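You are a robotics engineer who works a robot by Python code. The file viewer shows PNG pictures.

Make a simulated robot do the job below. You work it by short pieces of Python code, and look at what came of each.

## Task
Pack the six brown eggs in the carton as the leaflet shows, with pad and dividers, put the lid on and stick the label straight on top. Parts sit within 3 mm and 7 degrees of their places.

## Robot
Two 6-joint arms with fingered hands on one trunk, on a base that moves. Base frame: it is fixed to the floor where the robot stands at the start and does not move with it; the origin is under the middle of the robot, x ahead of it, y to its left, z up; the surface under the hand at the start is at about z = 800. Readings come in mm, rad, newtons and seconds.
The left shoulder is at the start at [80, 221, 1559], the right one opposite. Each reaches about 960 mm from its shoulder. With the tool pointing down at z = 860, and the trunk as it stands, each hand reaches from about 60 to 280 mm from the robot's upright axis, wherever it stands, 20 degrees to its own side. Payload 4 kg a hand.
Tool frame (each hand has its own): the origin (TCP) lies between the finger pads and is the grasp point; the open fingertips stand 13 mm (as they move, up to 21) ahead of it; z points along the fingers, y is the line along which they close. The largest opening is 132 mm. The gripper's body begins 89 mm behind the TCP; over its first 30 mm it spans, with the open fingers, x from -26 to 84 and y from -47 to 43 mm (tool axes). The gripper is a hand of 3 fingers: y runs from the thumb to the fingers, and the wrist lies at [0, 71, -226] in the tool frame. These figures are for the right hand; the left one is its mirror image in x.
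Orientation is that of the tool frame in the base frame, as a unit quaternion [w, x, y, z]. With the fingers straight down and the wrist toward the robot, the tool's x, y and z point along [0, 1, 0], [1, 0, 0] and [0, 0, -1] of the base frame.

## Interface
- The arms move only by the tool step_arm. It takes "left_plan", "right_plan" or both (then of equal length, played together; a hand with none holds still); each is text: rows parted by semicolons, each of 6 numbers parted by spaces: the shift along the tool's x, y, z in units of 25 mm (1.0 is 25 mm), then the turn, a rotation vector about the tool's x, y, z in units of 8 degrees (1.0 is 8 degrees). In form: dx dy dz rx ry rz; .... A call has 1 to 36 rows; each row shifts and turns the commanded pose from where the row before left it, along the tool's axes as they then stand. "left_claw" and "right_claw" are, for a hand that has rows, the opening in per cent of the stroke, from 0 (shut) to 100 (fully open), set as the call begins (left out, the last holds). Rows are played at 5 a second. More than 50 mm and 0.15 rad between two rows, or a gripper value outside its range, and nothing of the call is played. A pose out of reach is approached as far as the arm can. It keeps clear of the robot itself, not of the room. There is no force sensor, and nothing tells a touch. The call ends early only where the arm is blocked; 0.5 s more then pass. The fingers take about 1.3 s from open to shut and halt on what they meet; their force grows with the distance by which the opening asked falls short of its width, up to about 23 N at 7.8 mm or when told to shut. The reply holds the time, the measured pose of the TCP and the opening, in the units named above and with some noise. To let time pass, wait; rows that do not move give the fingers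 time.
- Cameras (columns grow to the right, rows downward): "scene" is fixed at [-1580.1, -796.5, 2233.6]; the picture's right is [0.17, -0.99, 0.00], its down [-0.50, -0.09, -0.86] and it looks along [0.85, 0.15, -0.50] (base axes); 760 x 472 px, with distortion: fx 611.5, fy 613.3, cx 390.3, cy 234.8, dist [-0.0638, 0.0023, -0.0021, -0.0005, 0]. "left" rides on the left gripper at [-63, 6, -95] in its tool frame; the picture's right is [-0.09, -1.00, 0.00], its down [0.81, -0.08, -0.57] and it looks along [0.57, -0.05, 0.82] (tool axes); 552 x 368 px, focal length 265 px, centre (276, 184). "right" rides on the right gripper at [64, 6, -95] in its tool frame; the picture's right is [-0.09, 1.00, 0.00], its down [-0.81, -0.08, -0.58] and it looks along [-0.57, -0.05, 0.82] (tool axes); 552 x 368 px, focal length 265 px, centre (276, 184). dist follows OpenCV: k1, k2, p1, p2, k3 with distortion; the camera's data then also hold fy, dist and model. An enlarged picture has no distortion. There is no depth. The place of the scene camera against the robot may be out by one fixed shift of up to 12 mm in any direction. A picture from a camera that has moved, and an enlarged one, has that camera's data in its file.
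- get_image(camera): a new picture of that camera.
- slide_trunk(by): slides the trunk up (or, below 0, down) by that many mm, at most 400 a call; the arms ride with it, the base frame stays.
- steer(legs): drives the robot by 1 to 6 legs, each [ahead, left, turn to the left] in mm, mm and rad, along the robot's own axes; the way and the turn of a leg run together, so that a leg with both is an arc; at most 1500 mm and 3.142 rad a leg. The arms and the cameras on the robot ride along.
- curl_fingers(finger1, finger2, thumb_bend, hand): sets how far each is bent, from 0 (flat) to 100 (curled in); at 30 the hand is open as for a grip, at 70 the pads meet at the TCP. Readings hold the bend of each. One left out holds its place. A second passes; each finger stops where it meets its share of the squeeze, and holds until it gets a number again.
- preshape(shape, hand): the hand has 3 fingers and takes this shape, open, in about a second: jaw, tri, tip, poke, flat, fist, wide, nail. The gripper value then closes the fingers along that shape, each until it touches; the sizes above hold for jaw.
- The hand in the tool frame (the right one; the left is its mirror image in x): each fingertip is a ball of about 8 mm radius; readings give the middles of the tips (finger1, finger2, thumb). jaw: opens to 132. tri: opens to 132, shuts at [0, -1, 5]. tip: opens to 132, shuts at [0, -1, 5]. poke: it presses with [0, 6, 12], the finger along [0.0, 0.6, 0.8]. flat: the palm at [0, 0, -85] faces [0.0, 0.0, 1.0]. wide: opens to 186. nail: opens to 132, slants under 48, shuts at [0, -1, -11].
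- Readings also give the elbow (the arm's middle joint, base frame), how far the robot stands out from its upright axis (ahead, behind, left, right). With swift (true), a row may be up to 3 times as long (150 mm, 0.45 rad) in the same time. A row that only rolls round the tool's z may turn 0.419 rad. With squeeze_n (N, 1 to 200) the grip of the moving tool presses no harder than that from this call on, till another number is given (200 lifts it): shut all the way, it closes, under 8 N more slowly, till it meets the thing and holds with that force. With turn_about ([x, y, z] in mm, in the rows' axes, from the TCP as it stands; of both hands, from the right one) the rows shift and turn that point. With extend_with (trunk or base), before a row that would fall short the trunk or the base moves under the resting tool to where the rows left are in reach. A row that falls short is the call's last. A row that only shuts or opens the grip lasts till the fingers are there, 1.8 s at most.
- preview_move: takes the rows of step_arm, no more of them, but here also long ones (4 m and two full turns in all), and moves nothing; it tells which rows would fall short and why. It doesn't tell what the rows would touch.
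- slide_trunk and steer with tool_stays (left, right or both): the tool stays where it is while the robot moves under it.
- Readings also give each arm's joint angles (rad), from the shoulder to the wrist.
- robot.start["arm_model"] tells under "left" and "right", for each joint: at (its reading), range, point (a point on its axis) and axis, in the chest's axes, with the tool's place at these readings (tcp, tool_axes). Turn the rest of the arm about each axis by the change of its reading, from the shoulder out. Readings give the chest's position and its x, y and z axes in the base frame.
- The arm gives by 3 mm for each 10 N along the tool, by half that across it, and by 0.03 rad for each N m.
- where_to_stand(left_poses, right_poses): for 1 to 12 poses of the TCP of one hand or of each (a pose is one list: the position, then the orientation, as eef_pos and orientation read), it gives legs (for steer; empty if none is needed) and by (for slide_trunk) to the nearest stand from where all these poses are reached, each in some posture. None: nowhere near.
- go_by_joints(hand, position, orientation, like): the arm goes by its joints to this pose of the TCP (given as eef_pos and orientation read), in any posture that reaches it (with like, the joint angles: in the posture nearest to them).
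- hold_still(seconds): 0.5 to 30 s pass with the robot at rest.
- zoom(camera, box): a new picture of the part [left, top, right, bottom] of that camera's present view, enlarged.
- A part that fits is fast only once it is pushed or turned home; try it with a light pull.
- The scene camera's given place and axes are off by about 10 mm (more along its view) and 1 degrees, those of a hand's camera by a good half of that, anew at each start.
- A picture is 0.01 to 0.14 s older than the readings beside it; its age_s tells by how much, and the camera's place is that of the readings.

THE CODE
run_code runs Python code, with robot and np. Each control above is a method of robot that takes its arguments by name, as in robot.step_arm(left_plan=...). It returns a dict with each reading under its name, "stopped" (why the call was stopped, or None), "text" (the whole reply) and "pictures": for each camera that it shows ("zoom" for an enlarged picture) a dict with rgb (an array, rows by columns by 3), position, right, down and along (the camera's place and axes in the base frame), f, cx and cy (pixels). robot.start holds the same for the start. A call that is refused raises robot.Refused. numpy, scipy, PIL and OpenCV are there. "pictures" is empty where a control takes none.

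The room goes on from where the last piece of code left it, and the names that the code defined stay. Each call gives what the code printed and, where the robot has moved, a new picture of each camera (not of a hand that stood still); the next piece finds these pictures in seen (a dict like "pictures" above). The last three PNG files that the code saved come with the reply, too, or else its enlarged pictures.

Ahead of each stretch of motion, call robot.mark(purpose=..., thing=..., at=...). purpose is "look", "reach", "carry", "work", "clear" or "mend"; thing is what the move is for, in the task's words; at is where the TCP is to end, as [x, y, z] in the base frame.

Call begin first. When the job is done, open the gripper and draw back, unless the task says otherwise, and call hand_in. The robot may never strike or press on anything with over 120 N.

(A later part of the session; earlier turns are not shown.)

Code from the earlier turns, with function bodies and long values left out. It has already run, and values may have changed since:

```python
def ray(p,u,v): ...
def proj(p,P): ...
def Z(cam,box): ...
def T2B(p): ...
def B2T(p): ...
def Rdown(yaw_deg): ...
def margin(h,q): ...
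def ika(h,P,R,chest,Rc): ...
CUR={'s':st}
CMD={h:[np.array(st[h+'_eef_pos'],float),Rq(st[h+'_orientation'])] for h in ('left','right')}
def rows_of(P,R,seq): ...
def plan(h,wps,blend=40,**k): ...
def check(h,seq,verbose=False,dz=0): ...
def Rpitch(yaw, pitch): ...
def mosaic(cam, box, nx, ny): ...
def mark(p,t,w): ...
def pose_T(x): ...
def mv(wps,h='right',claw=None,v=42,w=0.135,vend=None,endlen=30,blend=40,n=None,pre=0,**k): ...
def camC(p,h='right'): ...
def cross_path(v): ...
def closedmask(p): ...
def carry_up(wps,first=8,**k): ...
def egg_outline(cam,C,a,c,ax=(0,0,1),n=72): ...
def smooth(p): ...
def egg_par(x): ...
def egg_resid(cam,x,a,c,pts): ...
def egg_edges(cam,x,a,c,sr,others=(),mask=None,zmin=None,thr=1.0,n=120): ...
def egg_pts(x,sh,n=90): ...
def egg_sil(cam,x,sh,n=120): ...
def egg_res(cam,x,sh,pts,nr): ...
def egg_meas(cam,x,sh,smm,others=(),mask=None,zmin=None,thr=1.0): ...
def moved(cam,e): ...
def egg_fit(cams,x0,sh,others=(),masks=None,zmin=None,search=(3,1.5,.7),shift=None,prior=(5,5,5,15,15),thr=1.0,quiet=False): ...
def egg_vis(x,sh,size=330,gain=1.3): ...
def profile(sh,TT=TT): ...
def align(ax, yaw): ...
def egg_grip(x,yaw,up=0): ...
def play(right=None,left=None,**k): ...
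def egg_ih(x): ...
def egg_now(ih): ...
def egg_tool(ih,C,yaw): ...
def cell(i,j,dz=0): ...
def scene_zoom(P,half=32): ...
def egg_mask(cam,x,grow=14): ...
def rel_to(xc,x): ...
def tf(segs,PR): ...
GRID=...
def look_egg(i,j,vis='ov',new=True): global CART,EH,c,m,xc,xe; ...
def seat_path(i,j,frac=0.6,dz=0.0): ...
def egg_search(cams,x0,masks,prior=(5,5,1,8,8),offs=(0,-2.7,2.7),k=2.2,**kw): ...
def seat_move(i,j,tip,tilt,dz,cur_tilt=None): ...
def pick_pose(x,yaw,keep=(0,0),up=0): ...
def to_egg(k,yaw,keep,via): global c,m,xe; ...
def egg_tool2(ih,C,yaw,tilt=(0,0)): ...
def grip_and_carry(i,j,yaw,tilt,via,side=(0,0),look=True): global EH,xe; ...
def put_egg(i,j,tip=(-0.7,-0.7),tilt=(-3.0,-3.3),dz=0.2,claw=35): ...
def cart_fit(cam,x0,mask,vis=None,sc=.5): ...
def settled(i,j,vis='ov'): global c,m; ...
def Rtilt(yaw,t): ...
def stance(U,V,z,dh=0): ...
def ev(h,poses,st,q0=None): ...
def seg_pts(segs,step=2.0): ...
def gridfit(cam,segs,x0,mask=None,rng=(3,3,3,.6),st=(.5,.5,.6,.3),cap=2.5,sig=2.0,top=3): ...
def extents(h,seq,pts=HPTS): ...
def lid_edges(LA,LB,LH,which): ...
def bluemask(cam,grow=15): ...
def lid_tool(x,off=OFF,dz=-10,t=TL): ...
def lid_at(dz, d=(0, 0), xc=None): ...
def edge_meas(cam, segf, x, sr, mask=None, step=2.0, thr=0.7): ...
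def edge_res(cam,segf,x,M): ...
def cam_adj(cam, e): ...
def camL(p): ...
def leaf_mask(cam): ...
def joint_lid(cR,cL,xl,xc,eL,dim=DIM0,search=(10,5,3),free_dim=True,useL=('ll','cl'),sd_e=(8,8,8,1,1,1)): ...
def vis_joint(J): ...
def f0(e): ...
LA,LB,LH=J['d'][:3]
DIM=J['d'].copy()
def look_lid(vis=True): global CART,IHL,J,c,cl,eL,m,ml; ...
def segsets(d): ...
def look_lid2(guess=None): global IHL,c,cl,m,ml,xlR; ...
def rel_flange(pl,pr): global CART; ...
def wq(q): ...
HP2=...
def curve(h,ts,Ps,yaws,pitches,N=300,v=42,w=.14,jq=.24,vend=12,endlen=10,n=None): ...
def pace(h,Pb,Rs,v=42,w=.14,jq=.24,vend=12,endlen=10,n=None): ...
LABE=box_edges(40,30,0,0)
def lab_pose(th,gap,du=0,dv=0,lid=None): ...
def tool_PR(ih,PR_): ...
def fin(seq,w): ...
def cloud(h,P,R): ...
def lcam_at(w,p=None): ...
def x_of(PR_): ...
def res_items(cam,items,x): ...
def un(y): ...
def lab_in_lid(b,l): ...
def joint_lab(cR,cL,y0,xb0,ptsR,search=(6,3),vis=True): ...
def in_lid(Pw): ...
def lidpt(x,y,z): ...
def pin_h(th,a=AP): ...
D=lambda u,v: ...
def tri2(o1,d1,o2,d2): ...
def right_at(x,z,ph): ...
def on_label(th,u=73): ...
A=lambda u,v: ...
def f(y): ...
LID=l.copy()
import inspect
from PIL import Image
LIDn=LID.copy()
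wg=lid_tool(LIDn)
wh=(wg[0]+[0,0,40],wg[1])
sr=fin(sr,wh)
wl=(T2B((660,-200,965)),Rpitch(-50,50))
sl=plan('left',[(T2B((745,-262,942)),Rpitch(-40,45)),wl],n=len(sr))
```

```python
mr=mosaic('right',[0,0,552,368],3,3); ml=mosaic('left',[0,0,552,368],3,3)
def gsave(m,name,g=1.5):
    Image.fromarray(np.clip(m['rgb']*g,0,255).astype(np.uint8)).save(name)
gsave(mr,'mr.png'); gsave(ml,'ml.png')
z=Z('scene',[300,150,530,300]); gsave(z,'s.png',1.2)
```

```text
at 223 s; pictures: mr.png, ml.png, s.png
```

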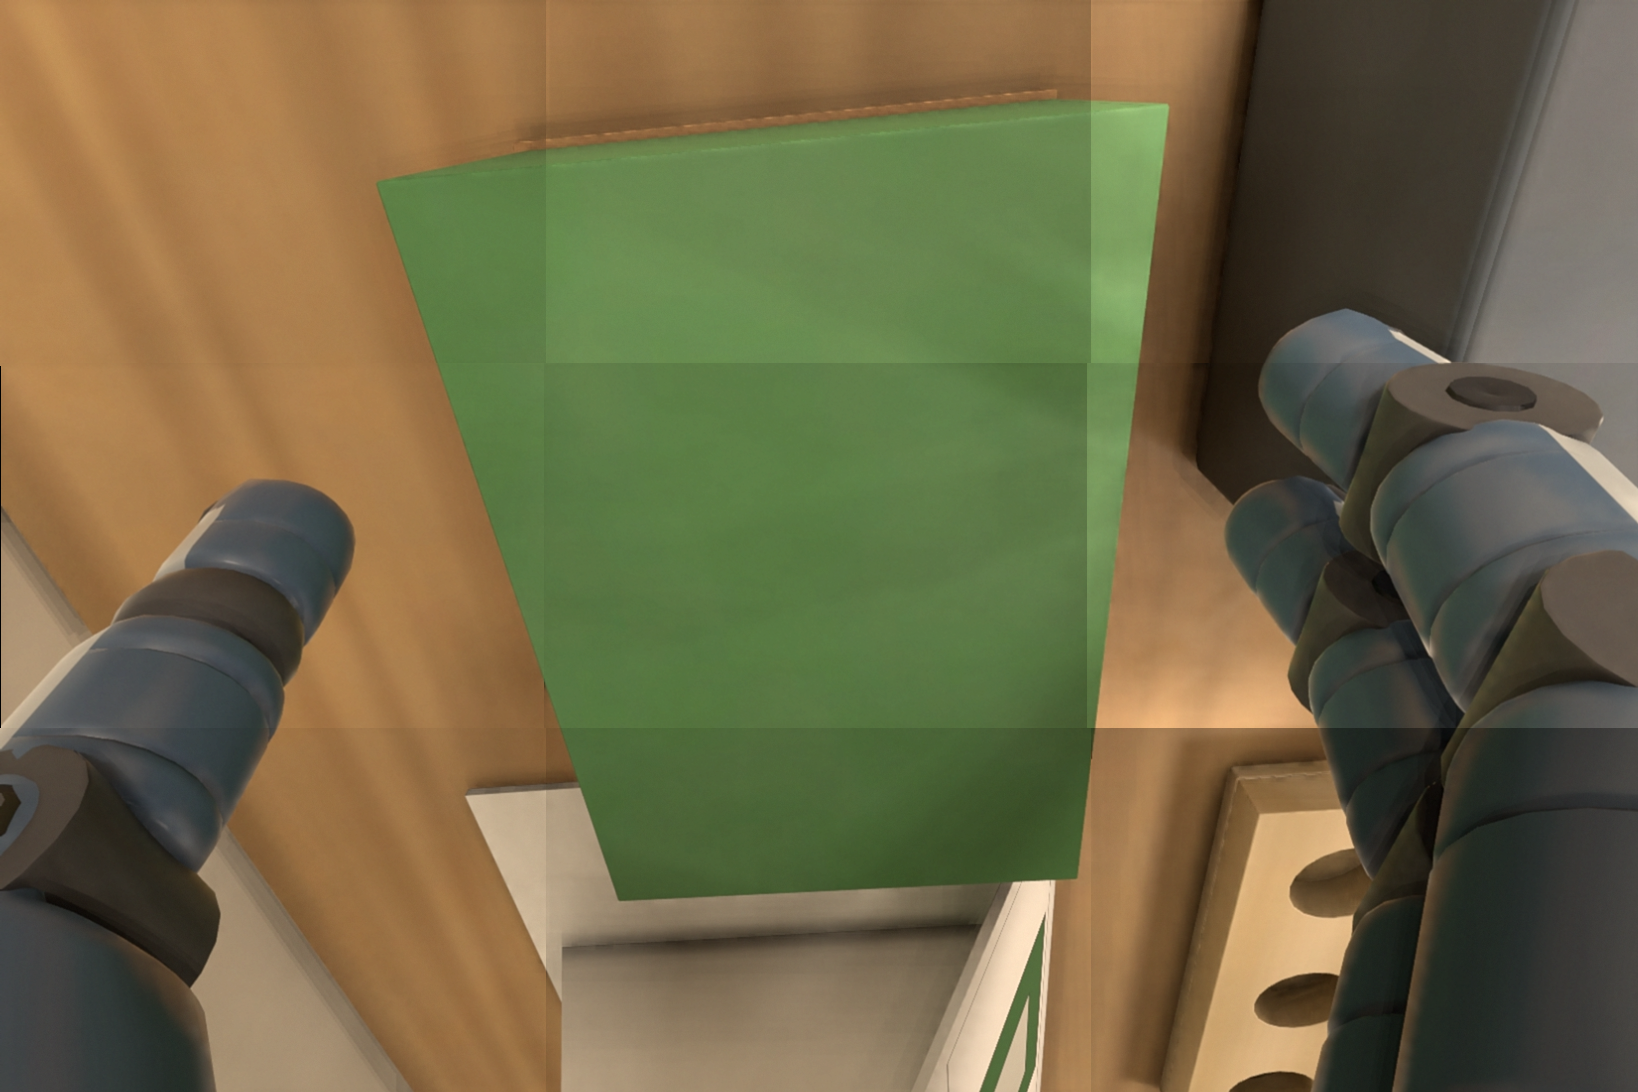

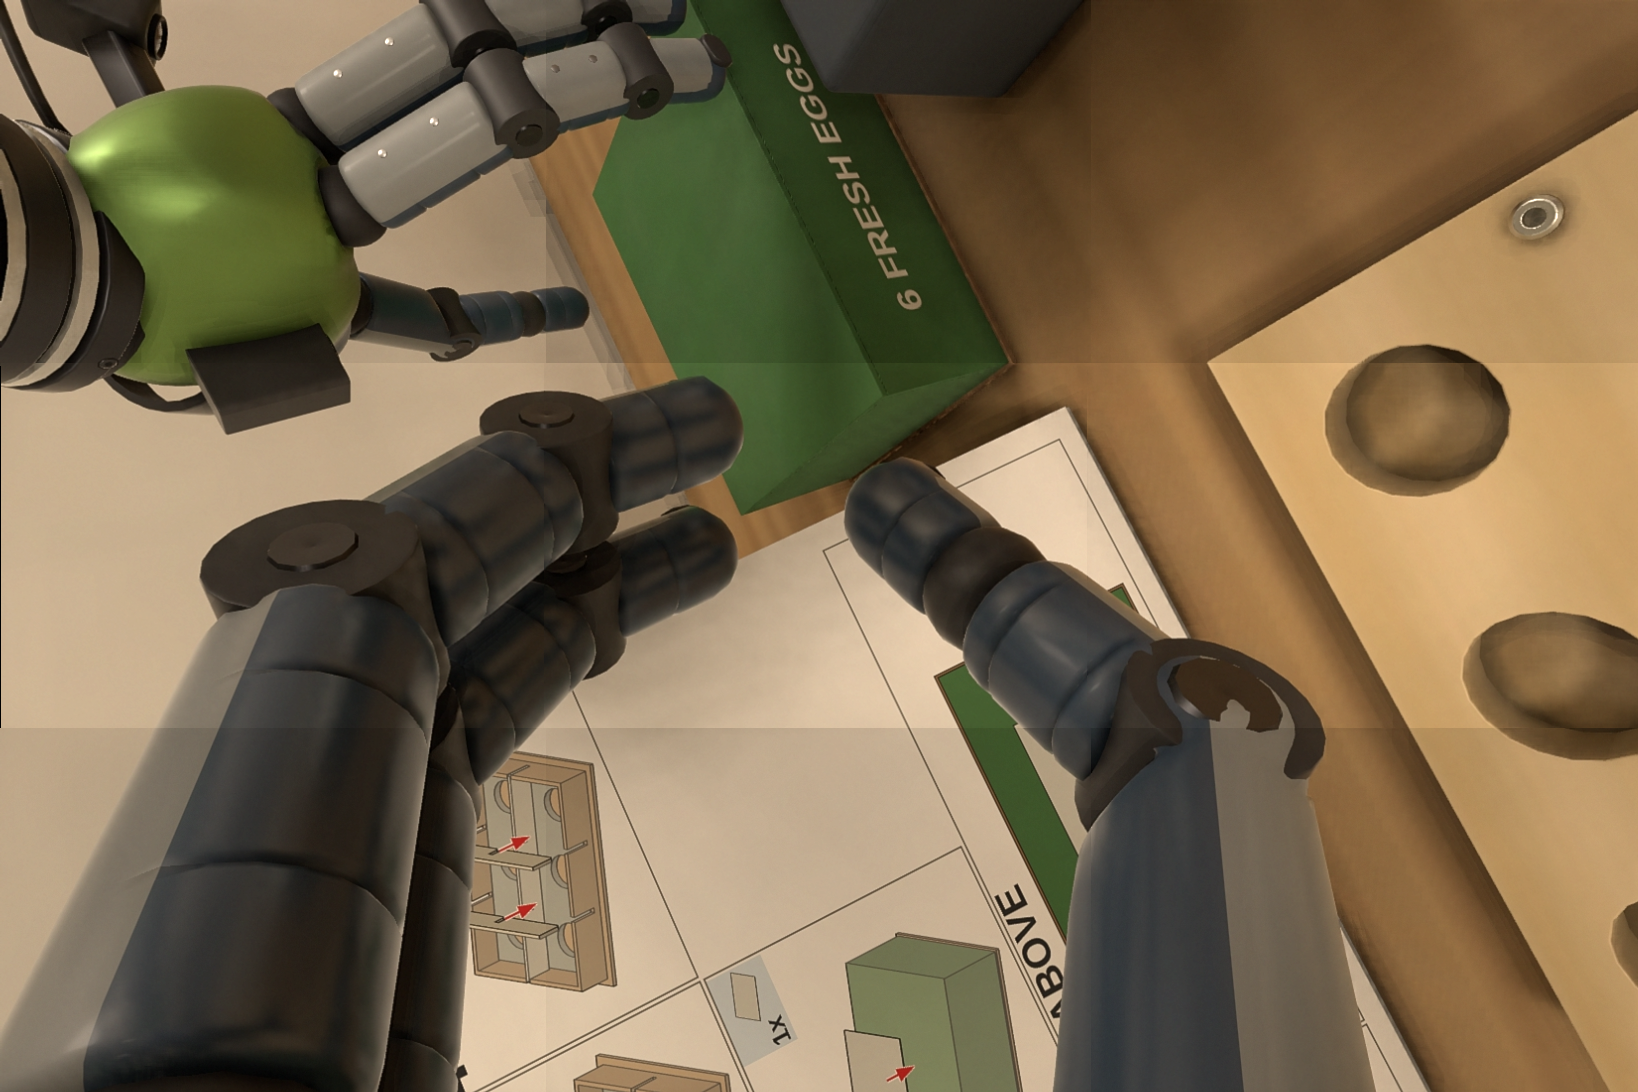

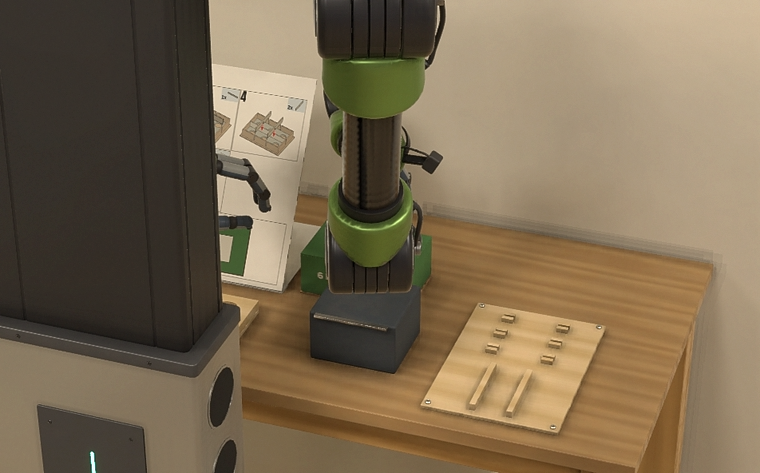

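```python
cam=camC(mr)
px=[(376.5,183),(1169,104),(1077,878),(619,900)]
pts=[(-LA,-LB,0),(-LA,LB,0),(LA,LB,0),(LA,-LB,0)]
from scipy.optimize import least_squares
def fitc(cam,pts,px,x0,free=(0,1,2,3,4,5)):
    x0=np.array(x0,float); free=list(free)
    def res(y):
        x=x0.copy(); x[free]=y; P,R=pose_T(x)
        return np.concatenate([proj(cam,P+R@np.array(q,float))-np.array(u) for q,u in zip(pts,px)])
    s=least_squares(res,x0[free]); x=x0.copy(); x[free]=s.x
    return x,s.fun
print(fitc(cam,pts,px,LID)); print(fitc(cam,pts,px,LID,(0,1,2,5)))
```

```text
(array([ 783.49, -317.55,  866.69,    0.42,   -0.1 ,   89.75]), array([-0.25, -0.59, -0.18,  0.46,  0.04,  0.11,  0.72,  0.07]))
(array([ 783.41, -317.48,  866.73,    0.  ,    0.  ,   89.73]), array([-1.85,  0.21,  1.46,  1.23, -0.55, -1.91,  1.12, -0.64]))
at 223 s; pictures: none, as the robot has not moved
```

```python
LIDn=np.array([783.4,-317.5,865.5,0,0,89.7]); wg=lid_tool(LIDn)
mark('mend','lid',wg)
r=mv([wg],v=20,vend=8,endlen=10)
r=play(right=[wg]*4,right_claw=0,squeeze_n=16)
mr0=mosaic('right',[0,0,552,368],3,3); gsave(mr0,'mr.png'); print(r['right_fingertips'],r['right_gripper_width'])
```

```text
right 5 rows; min margin 0.27 max step 0.04 end q [-0.37  0.21  0.    1.4  -0.36 -1.   -2.7 ]
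right T [ 784.33 -351.4   856.9 ] err [1.12 2.1  1.4 ] rot err deg [-0.53 -0.07  0.08] w 121.2 q [-0.38, 0.213, 0.0, 1.407, -0.377, -1.014, -2.684]
t 224.6 stopped None chest z 1461.2
right T [ 784.31 -351.31  856.9 ] err [1.1  2.19 1.4 ] rot err deg [-0.55  0.09  0.07] w 102.9 q [-0.379, 0.213, 0.0, 1.407, -0.377, -1.014, -2.684]
t 226.3 stopped None chest z 1461.2
[[12.1, 59.6, 4.6], [-11.6, 60.7, 5.2], [0.8, -60.5, 4.5]] 102.9
at 226 s; pictures: scene, right, mr.png
```

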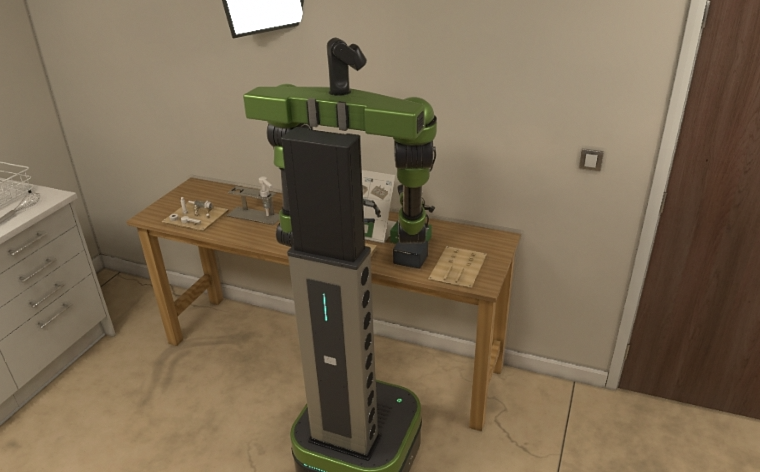

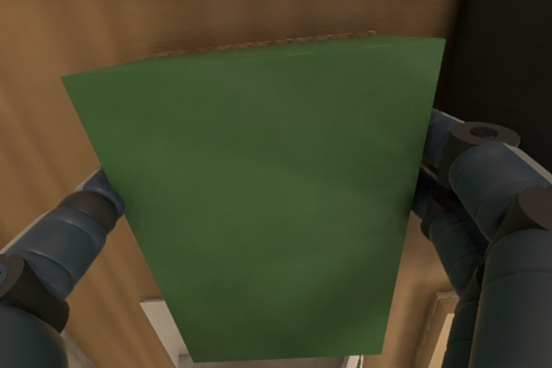

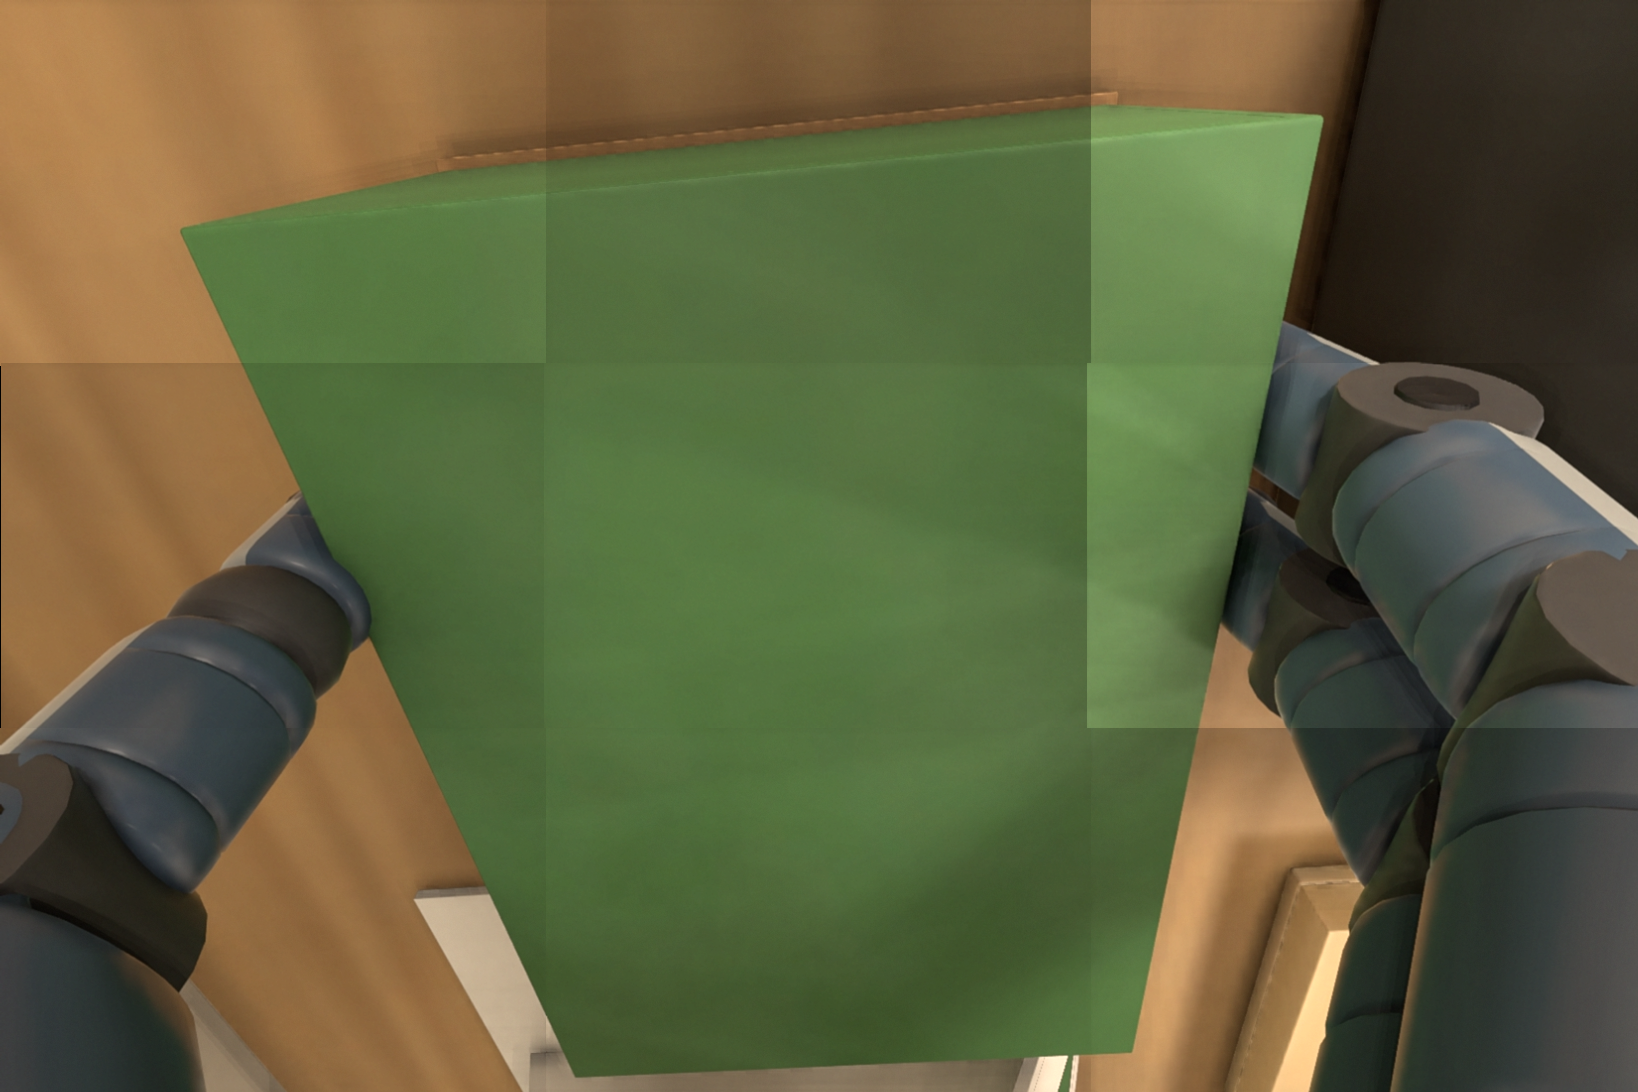

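```python
WSEAT=(wg[0].copy(),wg[1].copy())
ml0=mosaic('left',[184,0,368,184],2,2)
mark('mend','lid',wg[0]+[0,0,100])
r=mv([(wg[0]+[0,0,8],wg[1])],v=4)
mr1=mosaic('right',[0,0,552,368],3,3); ml1=mosaic('left',[184,0,368,184],2,2)
a=np.vstack([mr0['rgb'][60:260,380:1200],mr1['rgb'][60:260,380:1200]]); Image.fromarray(np.clip(a*1.6,0,255).astype(np.uint8)).resize((1640,800),Image.LANCZOS).save('a.png')
b=np.hstack([ml0['rgb'],ml1['rgb']]); Image.fromarray(np.clip(b*1.8,0,255).astype(np.uint8)).save('b.png'); print(b.shape)
```

```text
right 4 rows; min margin 0.30 max step 0.02 end q [-0.37  0.21  0.    1.42 -0.36 -1.02 -2.71]
right T [ 783.98 -351.68  863.5 ] err [ 0.77  1.82 -0.  ] rot err deg [-0.53 -0.07  0.08] w 102.9 q [-0.379, 0.209, 0.0, 1.433, -0.372, -1.033, -2.693]
t 227.5 stopped None chest z 1461.2
(736, 1840, 3)
at 227 s; pictures: scene, right, a.png, b.png
```

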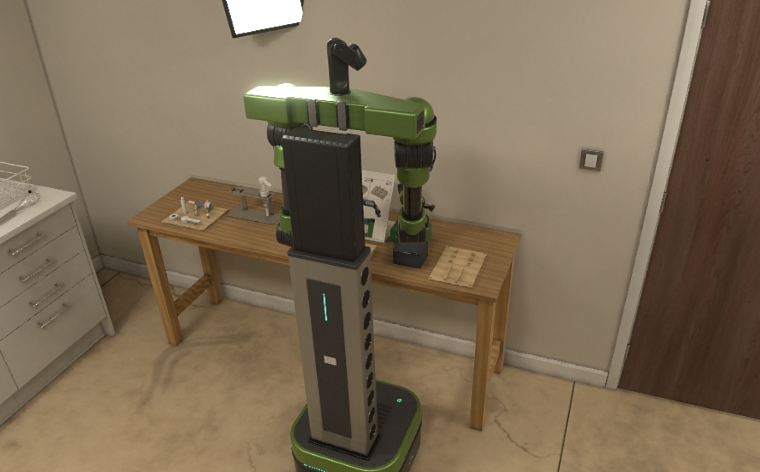

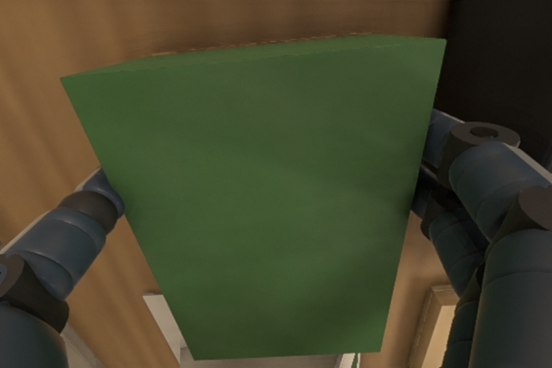

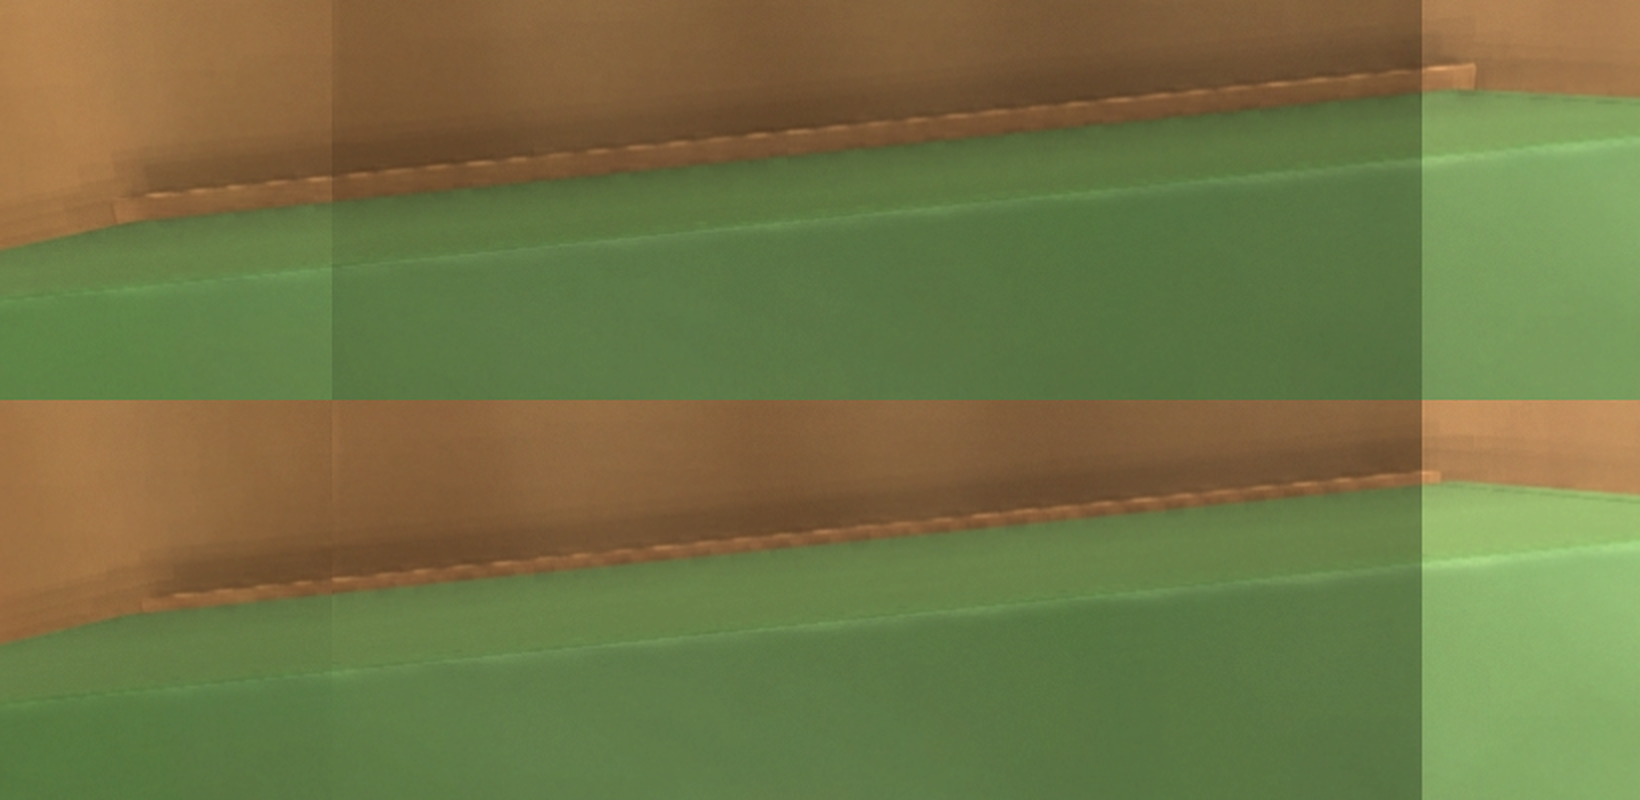

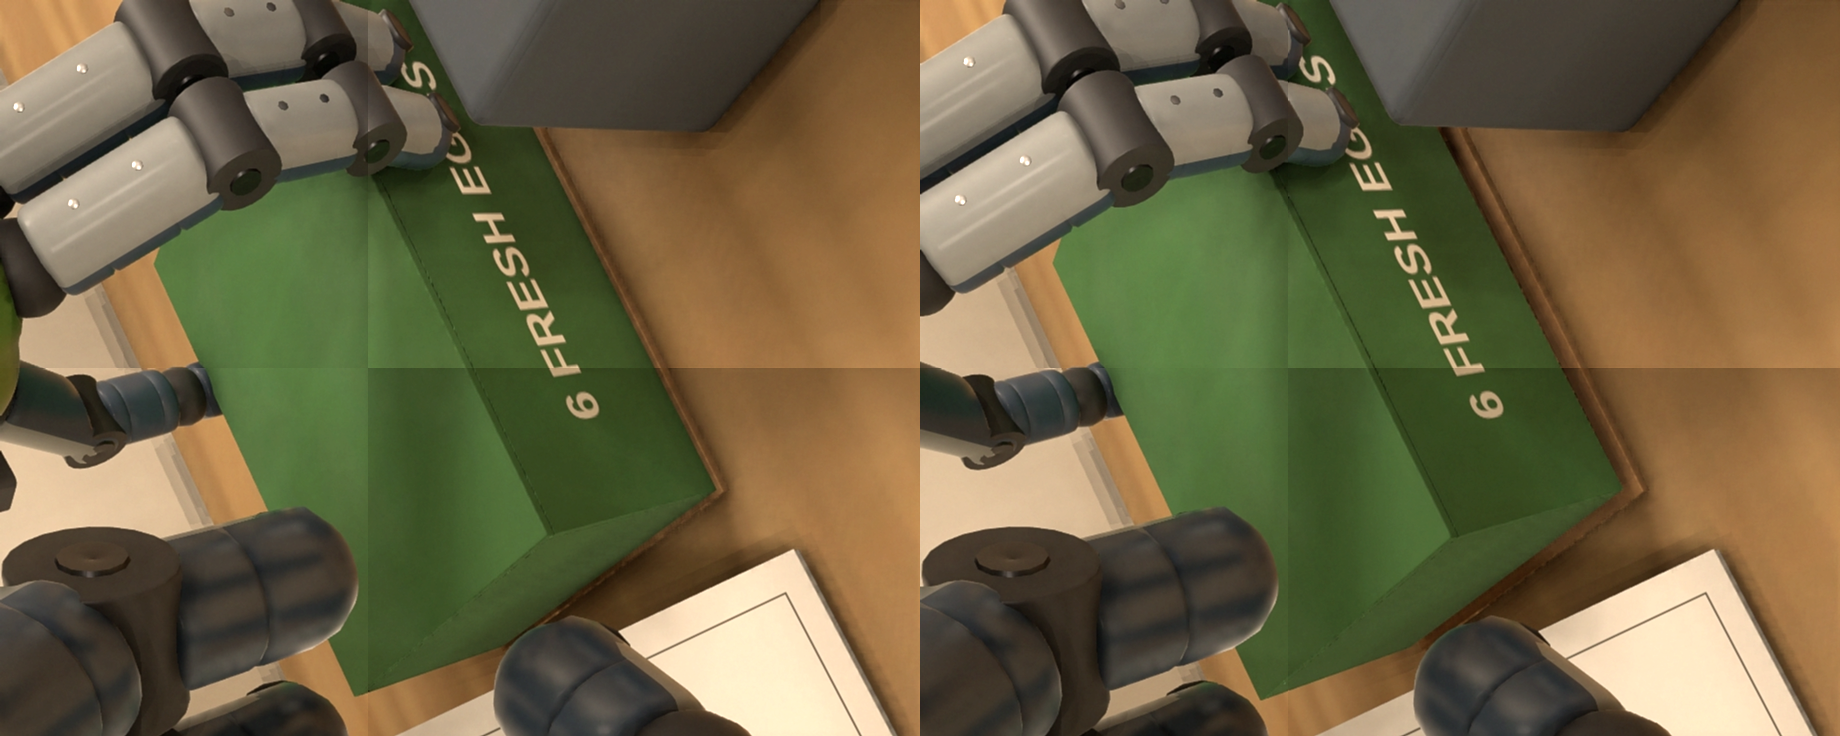

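```python
r=mv([(wg[0]+[0,0,62],wg[1]),(wg[0]+[0,0,125],wg[1])],v=16)
ml=mosaic('left',[92,0,460,276],3,3); gsave(ml,'ml.png',1.8)
```

```text
right 9 rows; min margin 0.18 max step 0.04 end q [-0.37  0.25  0.    1.72 -0.31 -1.33 -2.82]
right T [ 783.75 -353.56  980.5 ] err [ 0.54 -0.06  0.  ] rot err deg [-0.53 -0.07  0.08] w 102.9 q [-0.379, 0.248, 0.0, 1.724, -0.326, -1.344, -2.815]
t 229.7 stopped None chest z 1461.2
at 230 s; pictures: scene, right, ml.png
```

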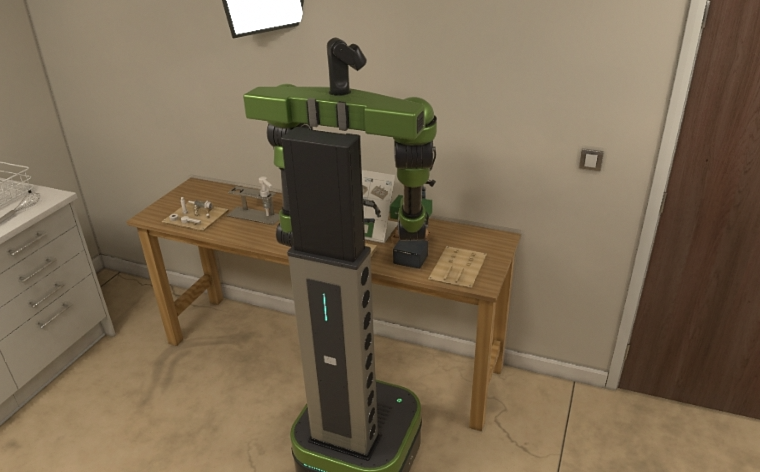

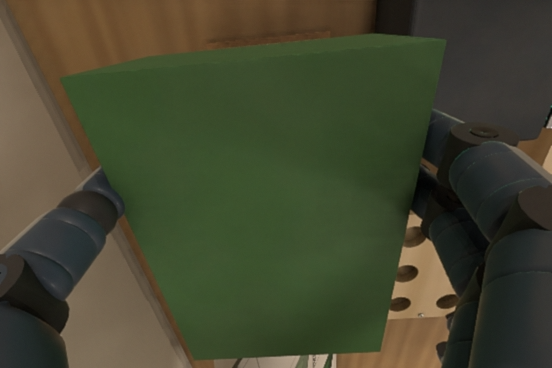

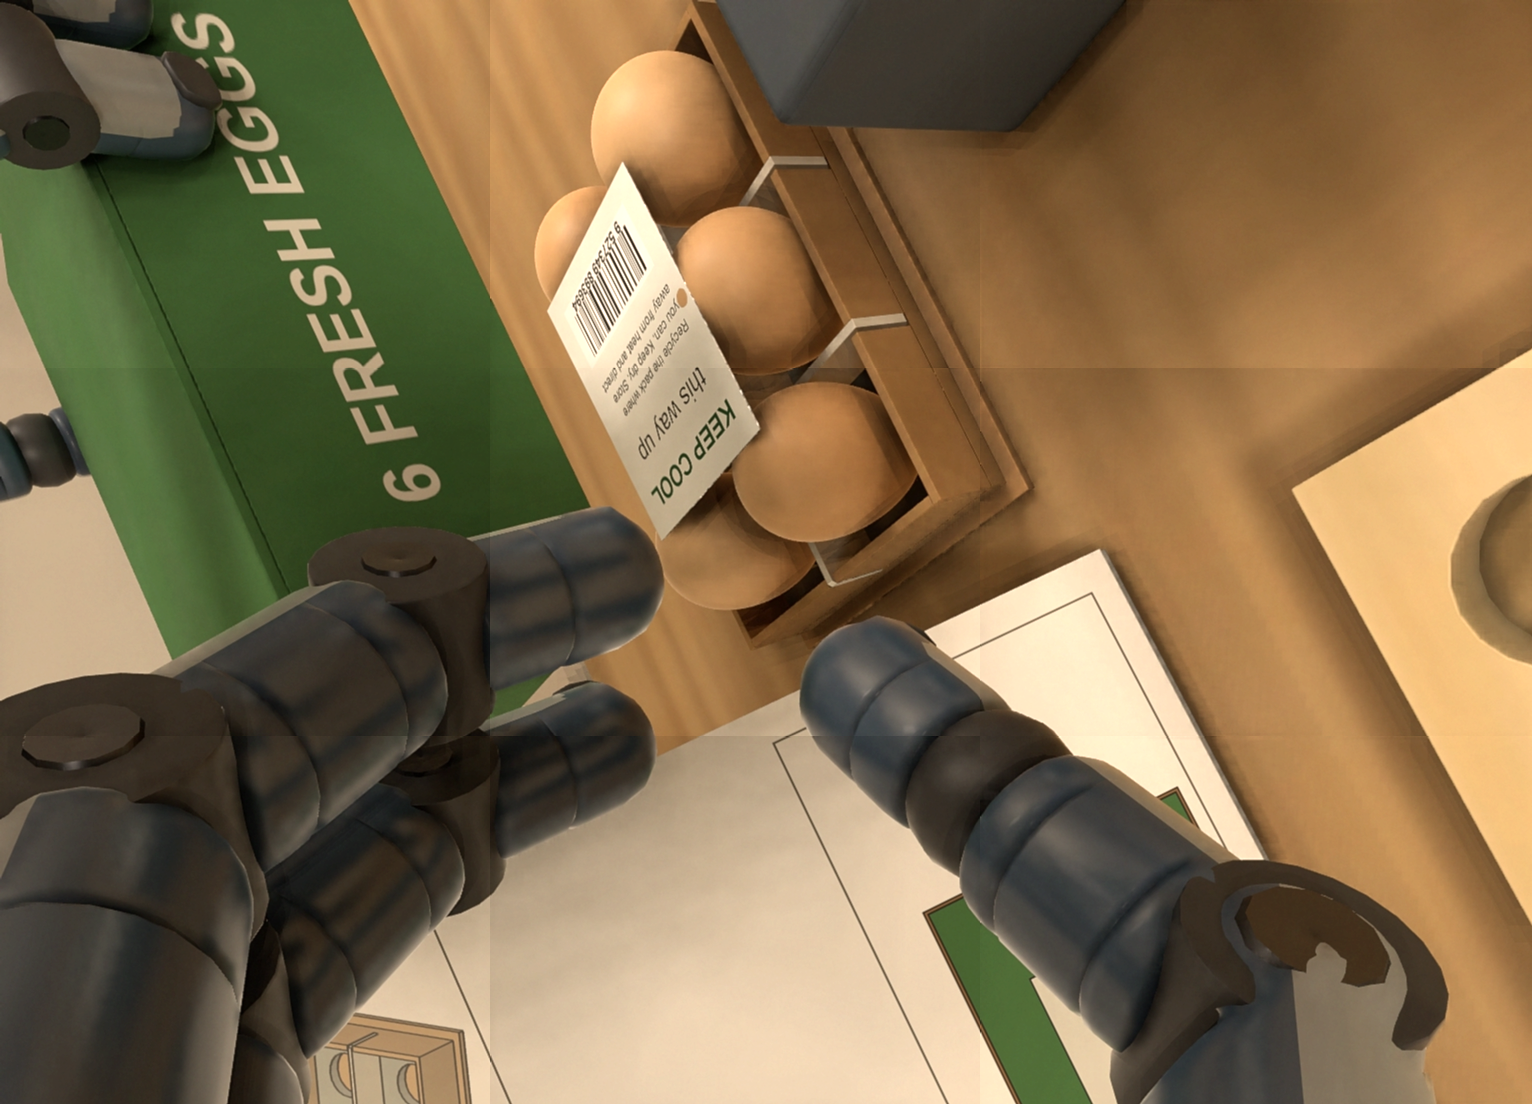

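```python
mz=mosaic('left',[200,0,350,160],2,3); print(mz['rgb'].shape); gsave(mz,'mz.png',1.7)
print(robot.start['arm_model']['left'] if isinstance(robot.start['arm_model'],dict) else None)
```

```text
(1090, 1063, 3)
{'at': [-0.52709, 0.83706, 0.0, 0.53547, 0.35744, -1.97379, 0.56531], 'range': [[-1.8675, 1.8675], [-1.15192, 2.16421], [0.0, 0.0], [0.03491, 2.56563], [-2.86234, 2.86234], [-2.00713, 2.00713], [-3.00197, 3.00197]], 'point': [[74.2, 222.4, 103.8], [74.5, 222.3, 0.2], [147.0, 180.2, -74.8], [338.0, 69.2, -221.7], [424.4, 18.9, -280.1], [621.7, -95.8, -325.1], [577.0, -95.8, -378.9]], 'axis': [[-0.0035, 0.0009, 1.0], [-0.5031, -0.8642, -0.001], [0.0, 0.0, 0.0], [-0.5031, -0.8642, -0.001], [-0.848, 0.4934, 0.1934], [-0.413, -0.844, 0.3423], [0.6382, 0.0, 0.7699]], 'slides': [False, False, False, False, False, False, False], 'tcp': [552.3, -95.9, -551.1], 'tool_axes': [[0.0006, 1.0, -0.0005], [1.0, -0.0006, 0.006], [0.006, -0.0005, -1.0]]}
at 230 s; pictures: mz.png
```

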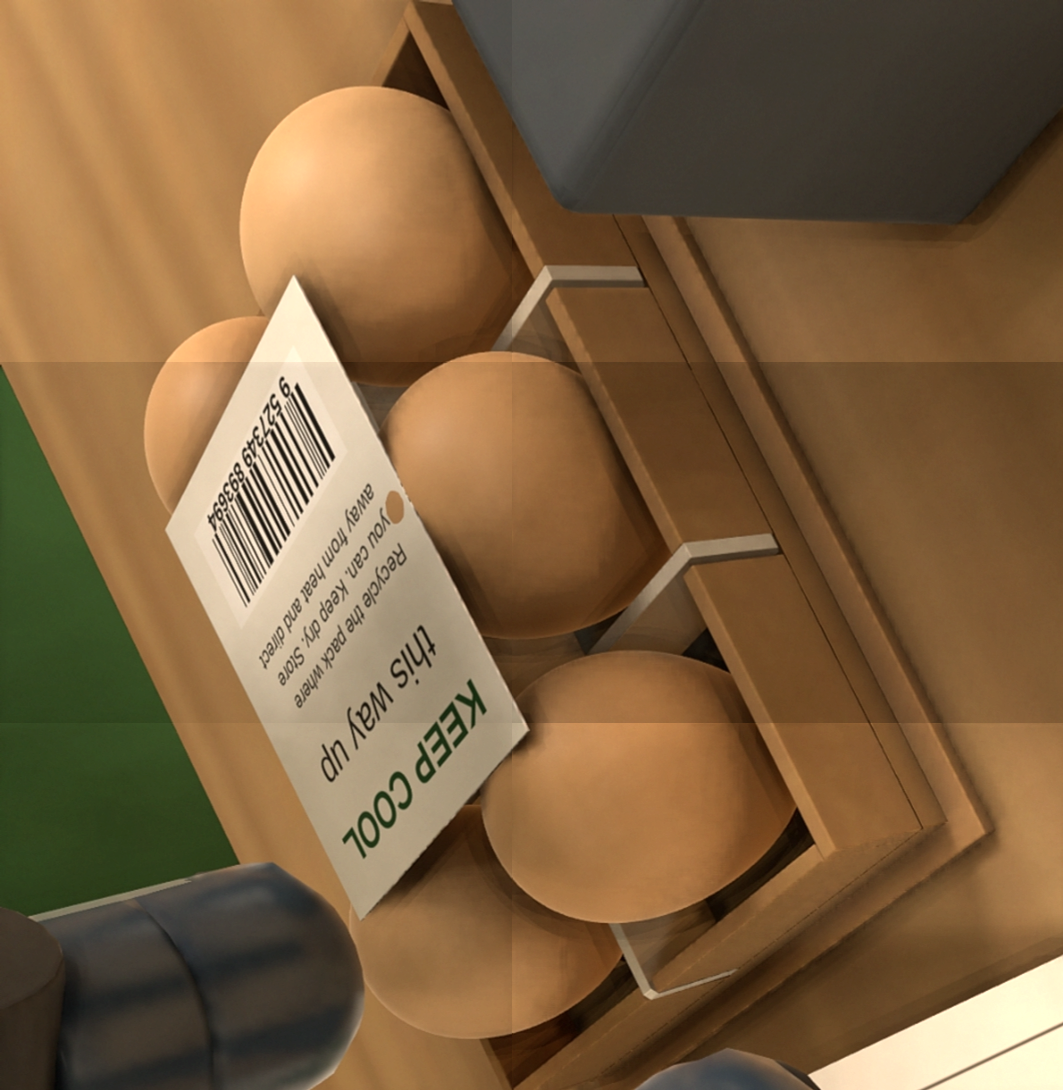

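```python
print(DIM, GRID if np.size(GRID)<30 else '', LABE)
cl=lcam_at(CMD['left'],mz)
labp=[(-40,30,0),(40,30,0),(40,-30,0),(-40,-30,0)]
labpx=[(294,275),(528,731),(362,919),(166,529)]
xl,f=fitc(cl,labp,labpx,[785,-317,857,0,0,90]); print(xl,f)
P,R=pose_T(xl); print([B2T(P+R@np.array(q)).round(1) for q in labp])
s=CUR['s'];ch=np.array(s['chest position']);Rc=np.array(s['chest axes']).T
for yaw in (-180,-135,-90,-45,0,45,90,180):
    so=ika('left',T2B((785,-317,863)),Rdown(yaw),ch,Rc)
    print(yaw,[(q.round(2),round(margin('left',q),2)) for q in so])
```

```text
[78.18 53.74 60.82 55.29 79.29 26.33 50.02 74.03]  [((40, 30, 0), (40, -30, 0)), ((40, -30, 0), (-40, -30, 0)), ((-40, -30, 0), (-40, 30, 0)), ((-40, 30, 0), (40, 30, 0))]
[ 792.06 -320.87  856.52   -1.69    0.19   90.21] [-0.12  0.28  0.09 -0.23 -0.06  0.33  0.1  -0.4 ]
[array([ 762.2, -361. ,  856.9]), array([ 761.9, -281. ,  855.2]), array([ 821.9, -280.8,  856.2]), array([ 822.2, -360.7,  857.9])]
-180 [(array([-0.54,  0.34,  0.  ,  1.25, -0.4 , -1.  , -2.49]), 0.51), (array([-0.54,  0.34,  0.  ,  1.25,  2.74,  1.  ,  0.65]), 0.12)]
-135 [(array([-0.6 ,  0.49,  0.  ,  1.02, -0.7 , -1.4 , -1.68]), 0.61), (array([-0.6 ,  0.49,  0.  ,  1.02,  2.44,  1.4 ,  1.46]), 0.42)]
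-90 [(array([-0.58,  0.73,  0.  ,  0.6 , -0.58, -1.73, -0.97]), 0.28), (array([-0.58,  0.73,  0.  ,  0.6 ,  2.56,  1.73,  2.17]), 0.28)]
-45 []
0 []
45 [(array([-0.36,  0.67,  0.  ,  0.7 ,  0.63, -1.68,  1.12]), 0.32), (array([-0.36,  0.67,  0.  ,  0.7 , -2.51,  1.69, -2.02]), 0.32)]
90 [(array([-0.36,  0.45,  0.  ,  1.08,  0.67, -1.31,  1.82]), 0.69), (array([-0.36,  0.45,  0.  ,  1.08, -2.47,  1.31, -1.32]), 0.39)]
180 [(array([-0.54,  0.34,  0.  ,  1.25, -0.4 , -1.  , -2.49]), 0.51), (array([-0.54,  0.34,  0.  ,  1.25,  2.74,  1.  ,  0.65]), 0.12)]
at 230 s; pictures: none, as the robot has not moved
```

```python
import types
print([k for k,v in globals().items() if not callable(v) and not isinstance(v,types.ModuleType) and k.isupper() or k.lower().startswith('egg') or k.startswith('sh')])
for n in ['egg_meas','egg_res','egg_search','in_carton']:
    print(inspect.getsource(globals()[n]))
Pl,Rl=pose_T(xl)
def on_plane(cam,u,v,P,R,z=0):
    o,d=ray(cam,u,v); o=R.T@(o-P); d=R.T@d; return o+d*(z-o[2])/d[2]
print('poke',on_plane(cl,395,507,Pl,Rl),on_plane(cl,395,490,Pl,Rl),on_plane(cl,395,524,Pl,Rl))
```

```text
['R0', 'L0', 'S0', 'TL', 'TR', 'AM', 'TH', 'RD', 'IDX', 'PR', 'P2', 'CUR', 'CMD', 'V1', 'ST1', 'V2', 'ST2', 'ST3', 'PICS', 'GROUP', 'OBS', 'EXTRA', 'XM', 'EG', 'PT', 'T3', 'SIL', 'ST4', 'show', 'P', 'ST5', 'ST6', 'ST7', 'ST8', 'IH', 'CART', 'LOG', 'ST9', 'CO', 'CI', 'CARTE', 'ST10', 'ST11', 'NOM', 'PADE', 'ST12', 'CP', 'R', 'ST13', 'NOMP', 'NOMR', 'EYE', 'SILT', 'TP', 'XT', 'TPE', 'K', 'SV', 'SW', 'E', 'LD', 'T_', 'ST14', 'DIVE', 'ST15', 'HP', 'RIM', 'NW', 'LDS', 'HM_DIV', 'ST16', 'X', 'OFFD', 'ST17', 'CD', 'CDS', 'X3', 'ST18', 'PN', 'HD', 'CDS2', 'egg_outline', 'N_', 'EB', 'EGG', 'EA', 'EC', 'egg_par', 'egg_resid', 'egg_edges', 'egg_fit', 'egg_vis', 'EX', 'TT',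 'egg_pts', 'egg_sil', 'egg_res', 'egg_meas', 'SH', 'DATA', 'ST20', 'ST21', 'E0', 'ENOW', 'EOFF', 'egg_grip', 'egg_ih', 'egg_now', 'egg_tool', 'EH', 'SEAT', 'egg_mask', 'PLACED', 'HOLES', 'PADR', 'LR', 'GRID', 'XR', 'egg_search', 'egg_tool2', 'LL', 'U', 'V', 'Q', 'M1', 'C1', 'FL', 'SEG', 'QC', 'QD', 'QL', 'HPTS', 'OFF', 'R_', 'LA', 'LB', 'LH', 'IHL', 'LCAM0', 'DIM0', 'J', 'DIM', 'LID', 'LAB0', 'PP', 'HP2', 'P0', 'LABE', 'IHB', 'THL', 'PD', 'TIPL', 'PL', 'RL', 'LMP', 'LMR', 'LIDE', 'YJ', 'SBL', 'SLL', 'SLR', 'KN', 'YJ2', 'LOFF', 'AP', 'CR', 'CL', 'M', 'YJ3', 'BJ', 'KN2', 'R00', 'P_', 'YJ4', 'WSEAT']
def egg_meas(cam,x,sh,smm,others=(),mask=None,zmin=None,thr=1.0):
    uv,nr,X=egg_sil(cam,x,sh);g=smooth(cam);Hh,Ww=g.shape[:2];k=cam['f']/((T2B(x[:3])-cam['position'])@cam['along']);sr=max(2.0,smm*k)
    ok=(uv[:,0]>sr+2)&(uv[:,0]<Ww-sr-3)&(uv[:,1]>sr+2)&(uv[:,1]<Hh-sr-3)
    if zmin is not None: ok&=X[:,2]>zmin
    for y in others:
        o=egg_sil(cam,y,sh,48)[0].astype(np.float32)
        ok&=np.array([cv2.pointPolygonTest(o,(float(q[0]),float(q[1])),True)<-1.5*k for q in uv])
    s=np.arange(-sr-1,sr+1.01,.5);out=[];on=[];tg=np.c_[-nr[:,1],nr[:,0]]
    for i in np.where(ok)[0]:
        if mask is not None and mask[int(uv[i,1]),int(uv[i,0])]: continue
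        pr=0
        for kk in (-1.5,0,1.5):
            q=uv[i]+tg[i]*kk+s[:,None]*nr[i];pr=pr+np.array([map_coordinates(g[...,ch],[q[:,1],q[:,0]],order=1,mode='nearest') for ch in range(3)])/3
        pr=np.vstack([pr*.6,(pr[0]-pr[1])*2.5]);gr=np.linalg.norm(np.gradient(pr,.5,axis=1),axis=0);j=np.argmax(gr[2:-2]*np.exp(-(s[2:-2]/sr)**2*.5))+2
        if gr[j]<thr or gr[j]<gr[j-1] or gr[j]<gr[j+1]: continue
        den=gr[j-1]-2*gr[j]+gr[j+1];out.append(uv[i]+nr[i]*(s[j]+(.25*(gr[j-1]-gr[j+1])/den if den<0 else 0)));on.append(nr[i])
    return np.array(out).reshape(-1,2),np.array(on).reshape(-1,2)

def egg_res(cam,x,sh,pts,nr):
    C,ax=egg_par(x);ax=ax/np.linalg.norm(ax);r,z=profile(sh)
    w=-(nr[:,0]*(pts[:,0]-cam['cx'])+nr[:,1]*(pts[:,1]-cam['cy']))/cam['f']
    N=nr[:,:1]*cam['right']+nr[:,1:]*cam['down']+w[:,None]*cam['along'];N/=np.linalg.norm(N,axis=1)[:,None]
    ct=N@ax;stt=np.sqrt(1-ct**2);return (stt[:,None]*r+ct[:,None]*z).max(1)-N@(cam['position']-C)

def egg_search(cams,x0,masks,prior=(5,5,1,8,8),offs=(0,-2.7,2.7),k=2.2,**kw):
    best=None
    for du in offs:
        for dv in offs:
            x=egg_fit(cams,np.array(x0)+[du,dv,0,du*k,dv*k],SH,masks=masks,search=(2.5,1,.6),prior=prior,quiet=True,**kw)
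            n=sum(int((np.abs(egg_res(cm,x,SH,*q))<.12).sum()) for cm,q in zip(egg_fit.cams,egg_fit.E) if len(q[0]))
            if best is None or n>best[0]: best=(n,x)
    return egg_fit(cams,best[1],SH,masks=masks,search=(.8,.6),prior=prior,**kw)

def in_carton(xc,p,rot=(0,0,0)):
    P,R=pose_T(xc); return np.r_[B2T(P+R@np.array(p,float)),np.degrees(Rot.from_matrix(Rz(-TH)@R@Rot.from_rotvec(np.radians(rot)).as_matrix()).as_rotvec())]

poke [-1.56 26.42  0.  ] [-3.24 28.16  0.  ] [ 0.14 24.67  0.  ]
at 230 s; pictures: none, as the robot has not moved
```

```python
wr=(T2B((783,-590,985)),WSEAT[1])
sr=plan('right',[wr],v=36); 
wl=(T2B((792,-335,905)),Rdown(-180))
sl=curve('left',[0,.35,.7,1],[B2T(CMD['left'][0]),(700,-250,960),(765,-320,938),B2T(wl[0])],[-50,-95,-142,-180],[50,33,14,0],jq=.22)
print(len(sr),len(sl))
sr=sr+[sr[-1]]*(len(sl)-len(sr)); check('right',sr); check('left',sl)
print(extents('left',sl,HP2).round()[::2]); print(extents('right',sr,HP2).round()[:10:2])
def leaf_clear(h,seq,pts):
    out=[]
    for P,R in seq:
        X=np.array([B2T(P+R@(p*([1,1,1] if h=='right' else [-1,1,1]))) for p in pts])
        dn=(716+0.6*(X[:,2]-807)-X[:,0])/1.166; dv=-213-X[:,1]
        out.append(np.hypot(np.maximum(dn,0),np.maximum(dv,0)).min())
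    return np.round(out)
print(leaf_clear('left',sl,HP2))
print(robot.preview_move(left_plan='; '.join(rows_of(*CMD['left'],sl)),right_plan='; '.join(rows_of(*CMD['right'],sr)))['text'])
```

```text
9 19
right 19 rows; min margin -0.11 max step 6.21 end q [ 0.17  0.19  0.    1.82  0.04 -1.3   2.96]
left 19 rows; min margin 0.04 max step 0.12 end q [-0.57  0.38  0.    1.31 -0.39 -1.1  -2.51]
[[ 662. -203.  965.  526. -240.  933.  698.  -82. 1093.  588. -104. 1167.]
 [ 672. -216.  964.  549. -254.  933.  705.  -89. 1098.  630. -120. 1176.]
 [ 686. -233.  962.  583. -269.  933.  713. -109. 1102.  674. -150. 1184.]
 [ 702. -252.  960.  614. -288.  932.  736. -136. 1103.  708. -191. 1189.]
 [ 722. -276.  955.  641. -316.  930.  780. -171. 1101.  736. -241. 1189.]
 [ 745. -301.  947.  672. -347.  925.  817. -196. 1094.  752. -292. 1184.]
 [ 764. -319.  939.  700. -366.  919.  840. -215. 1085.  754. -327. 1175.]
 [ 777. -328.  928.  720. -369.  911.  848. -228. 1072.  744. -343. 1162.]
 [ 788. -334.  914.  728. -365.  901.  853. -240. 1055.  730. -343. 1144.]
 [ 792. -335.  905.  732. -357.  893.  852. -245. 1043.  721. -335. 1131.]]
[[ 783. -366.  981.  723. -449.  967.  843. -332. 1120.  712. -346. 1206.]
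 [ 783. -424.  982.  723. -507.  968.  843. -390. 1121.  712. -404. 1207.]
 [ 783. -488.  983.  723. -571.  969.  843. -454. 1122.  712. -468. 1208.]
 [ 783. -552.  984.  723. -634.  970.  843. -517. 1124.  712. -532. 1209.]
 [ 783. -590.  985.  723. -673.  971.  843. -556. 1124.  712. -570. 1210.]]
[102.  97.  90.  83.  74.  66.  60.  53.  37.  31.  41.  39.  46.  57.  54.  42.  35.  32.  32.]
right hand would fall short: row 5, 6, 7, 8, 9 (row 5: joint 6 at its end (1 is at the shoulder); short by 35.0 mm and 0.017 rad; another posture of the arm reaches the last pose; with extend_with the robot looks for a place from which the rows are in reach)
left fingertips at the last pose, as now bent (base frame): [[695.0, -469.0, 899.0], [690.0, -492.0, 899.0], [726.0, -487.0, 900.0]]
right fingertips at the last pose, as now bent (base frame): [[590.0, -732.0, 982.0], [596.0, -709.0, 980.0], [710.0, -744.0, 982.0]]
at 230 s; pictures: scene
```

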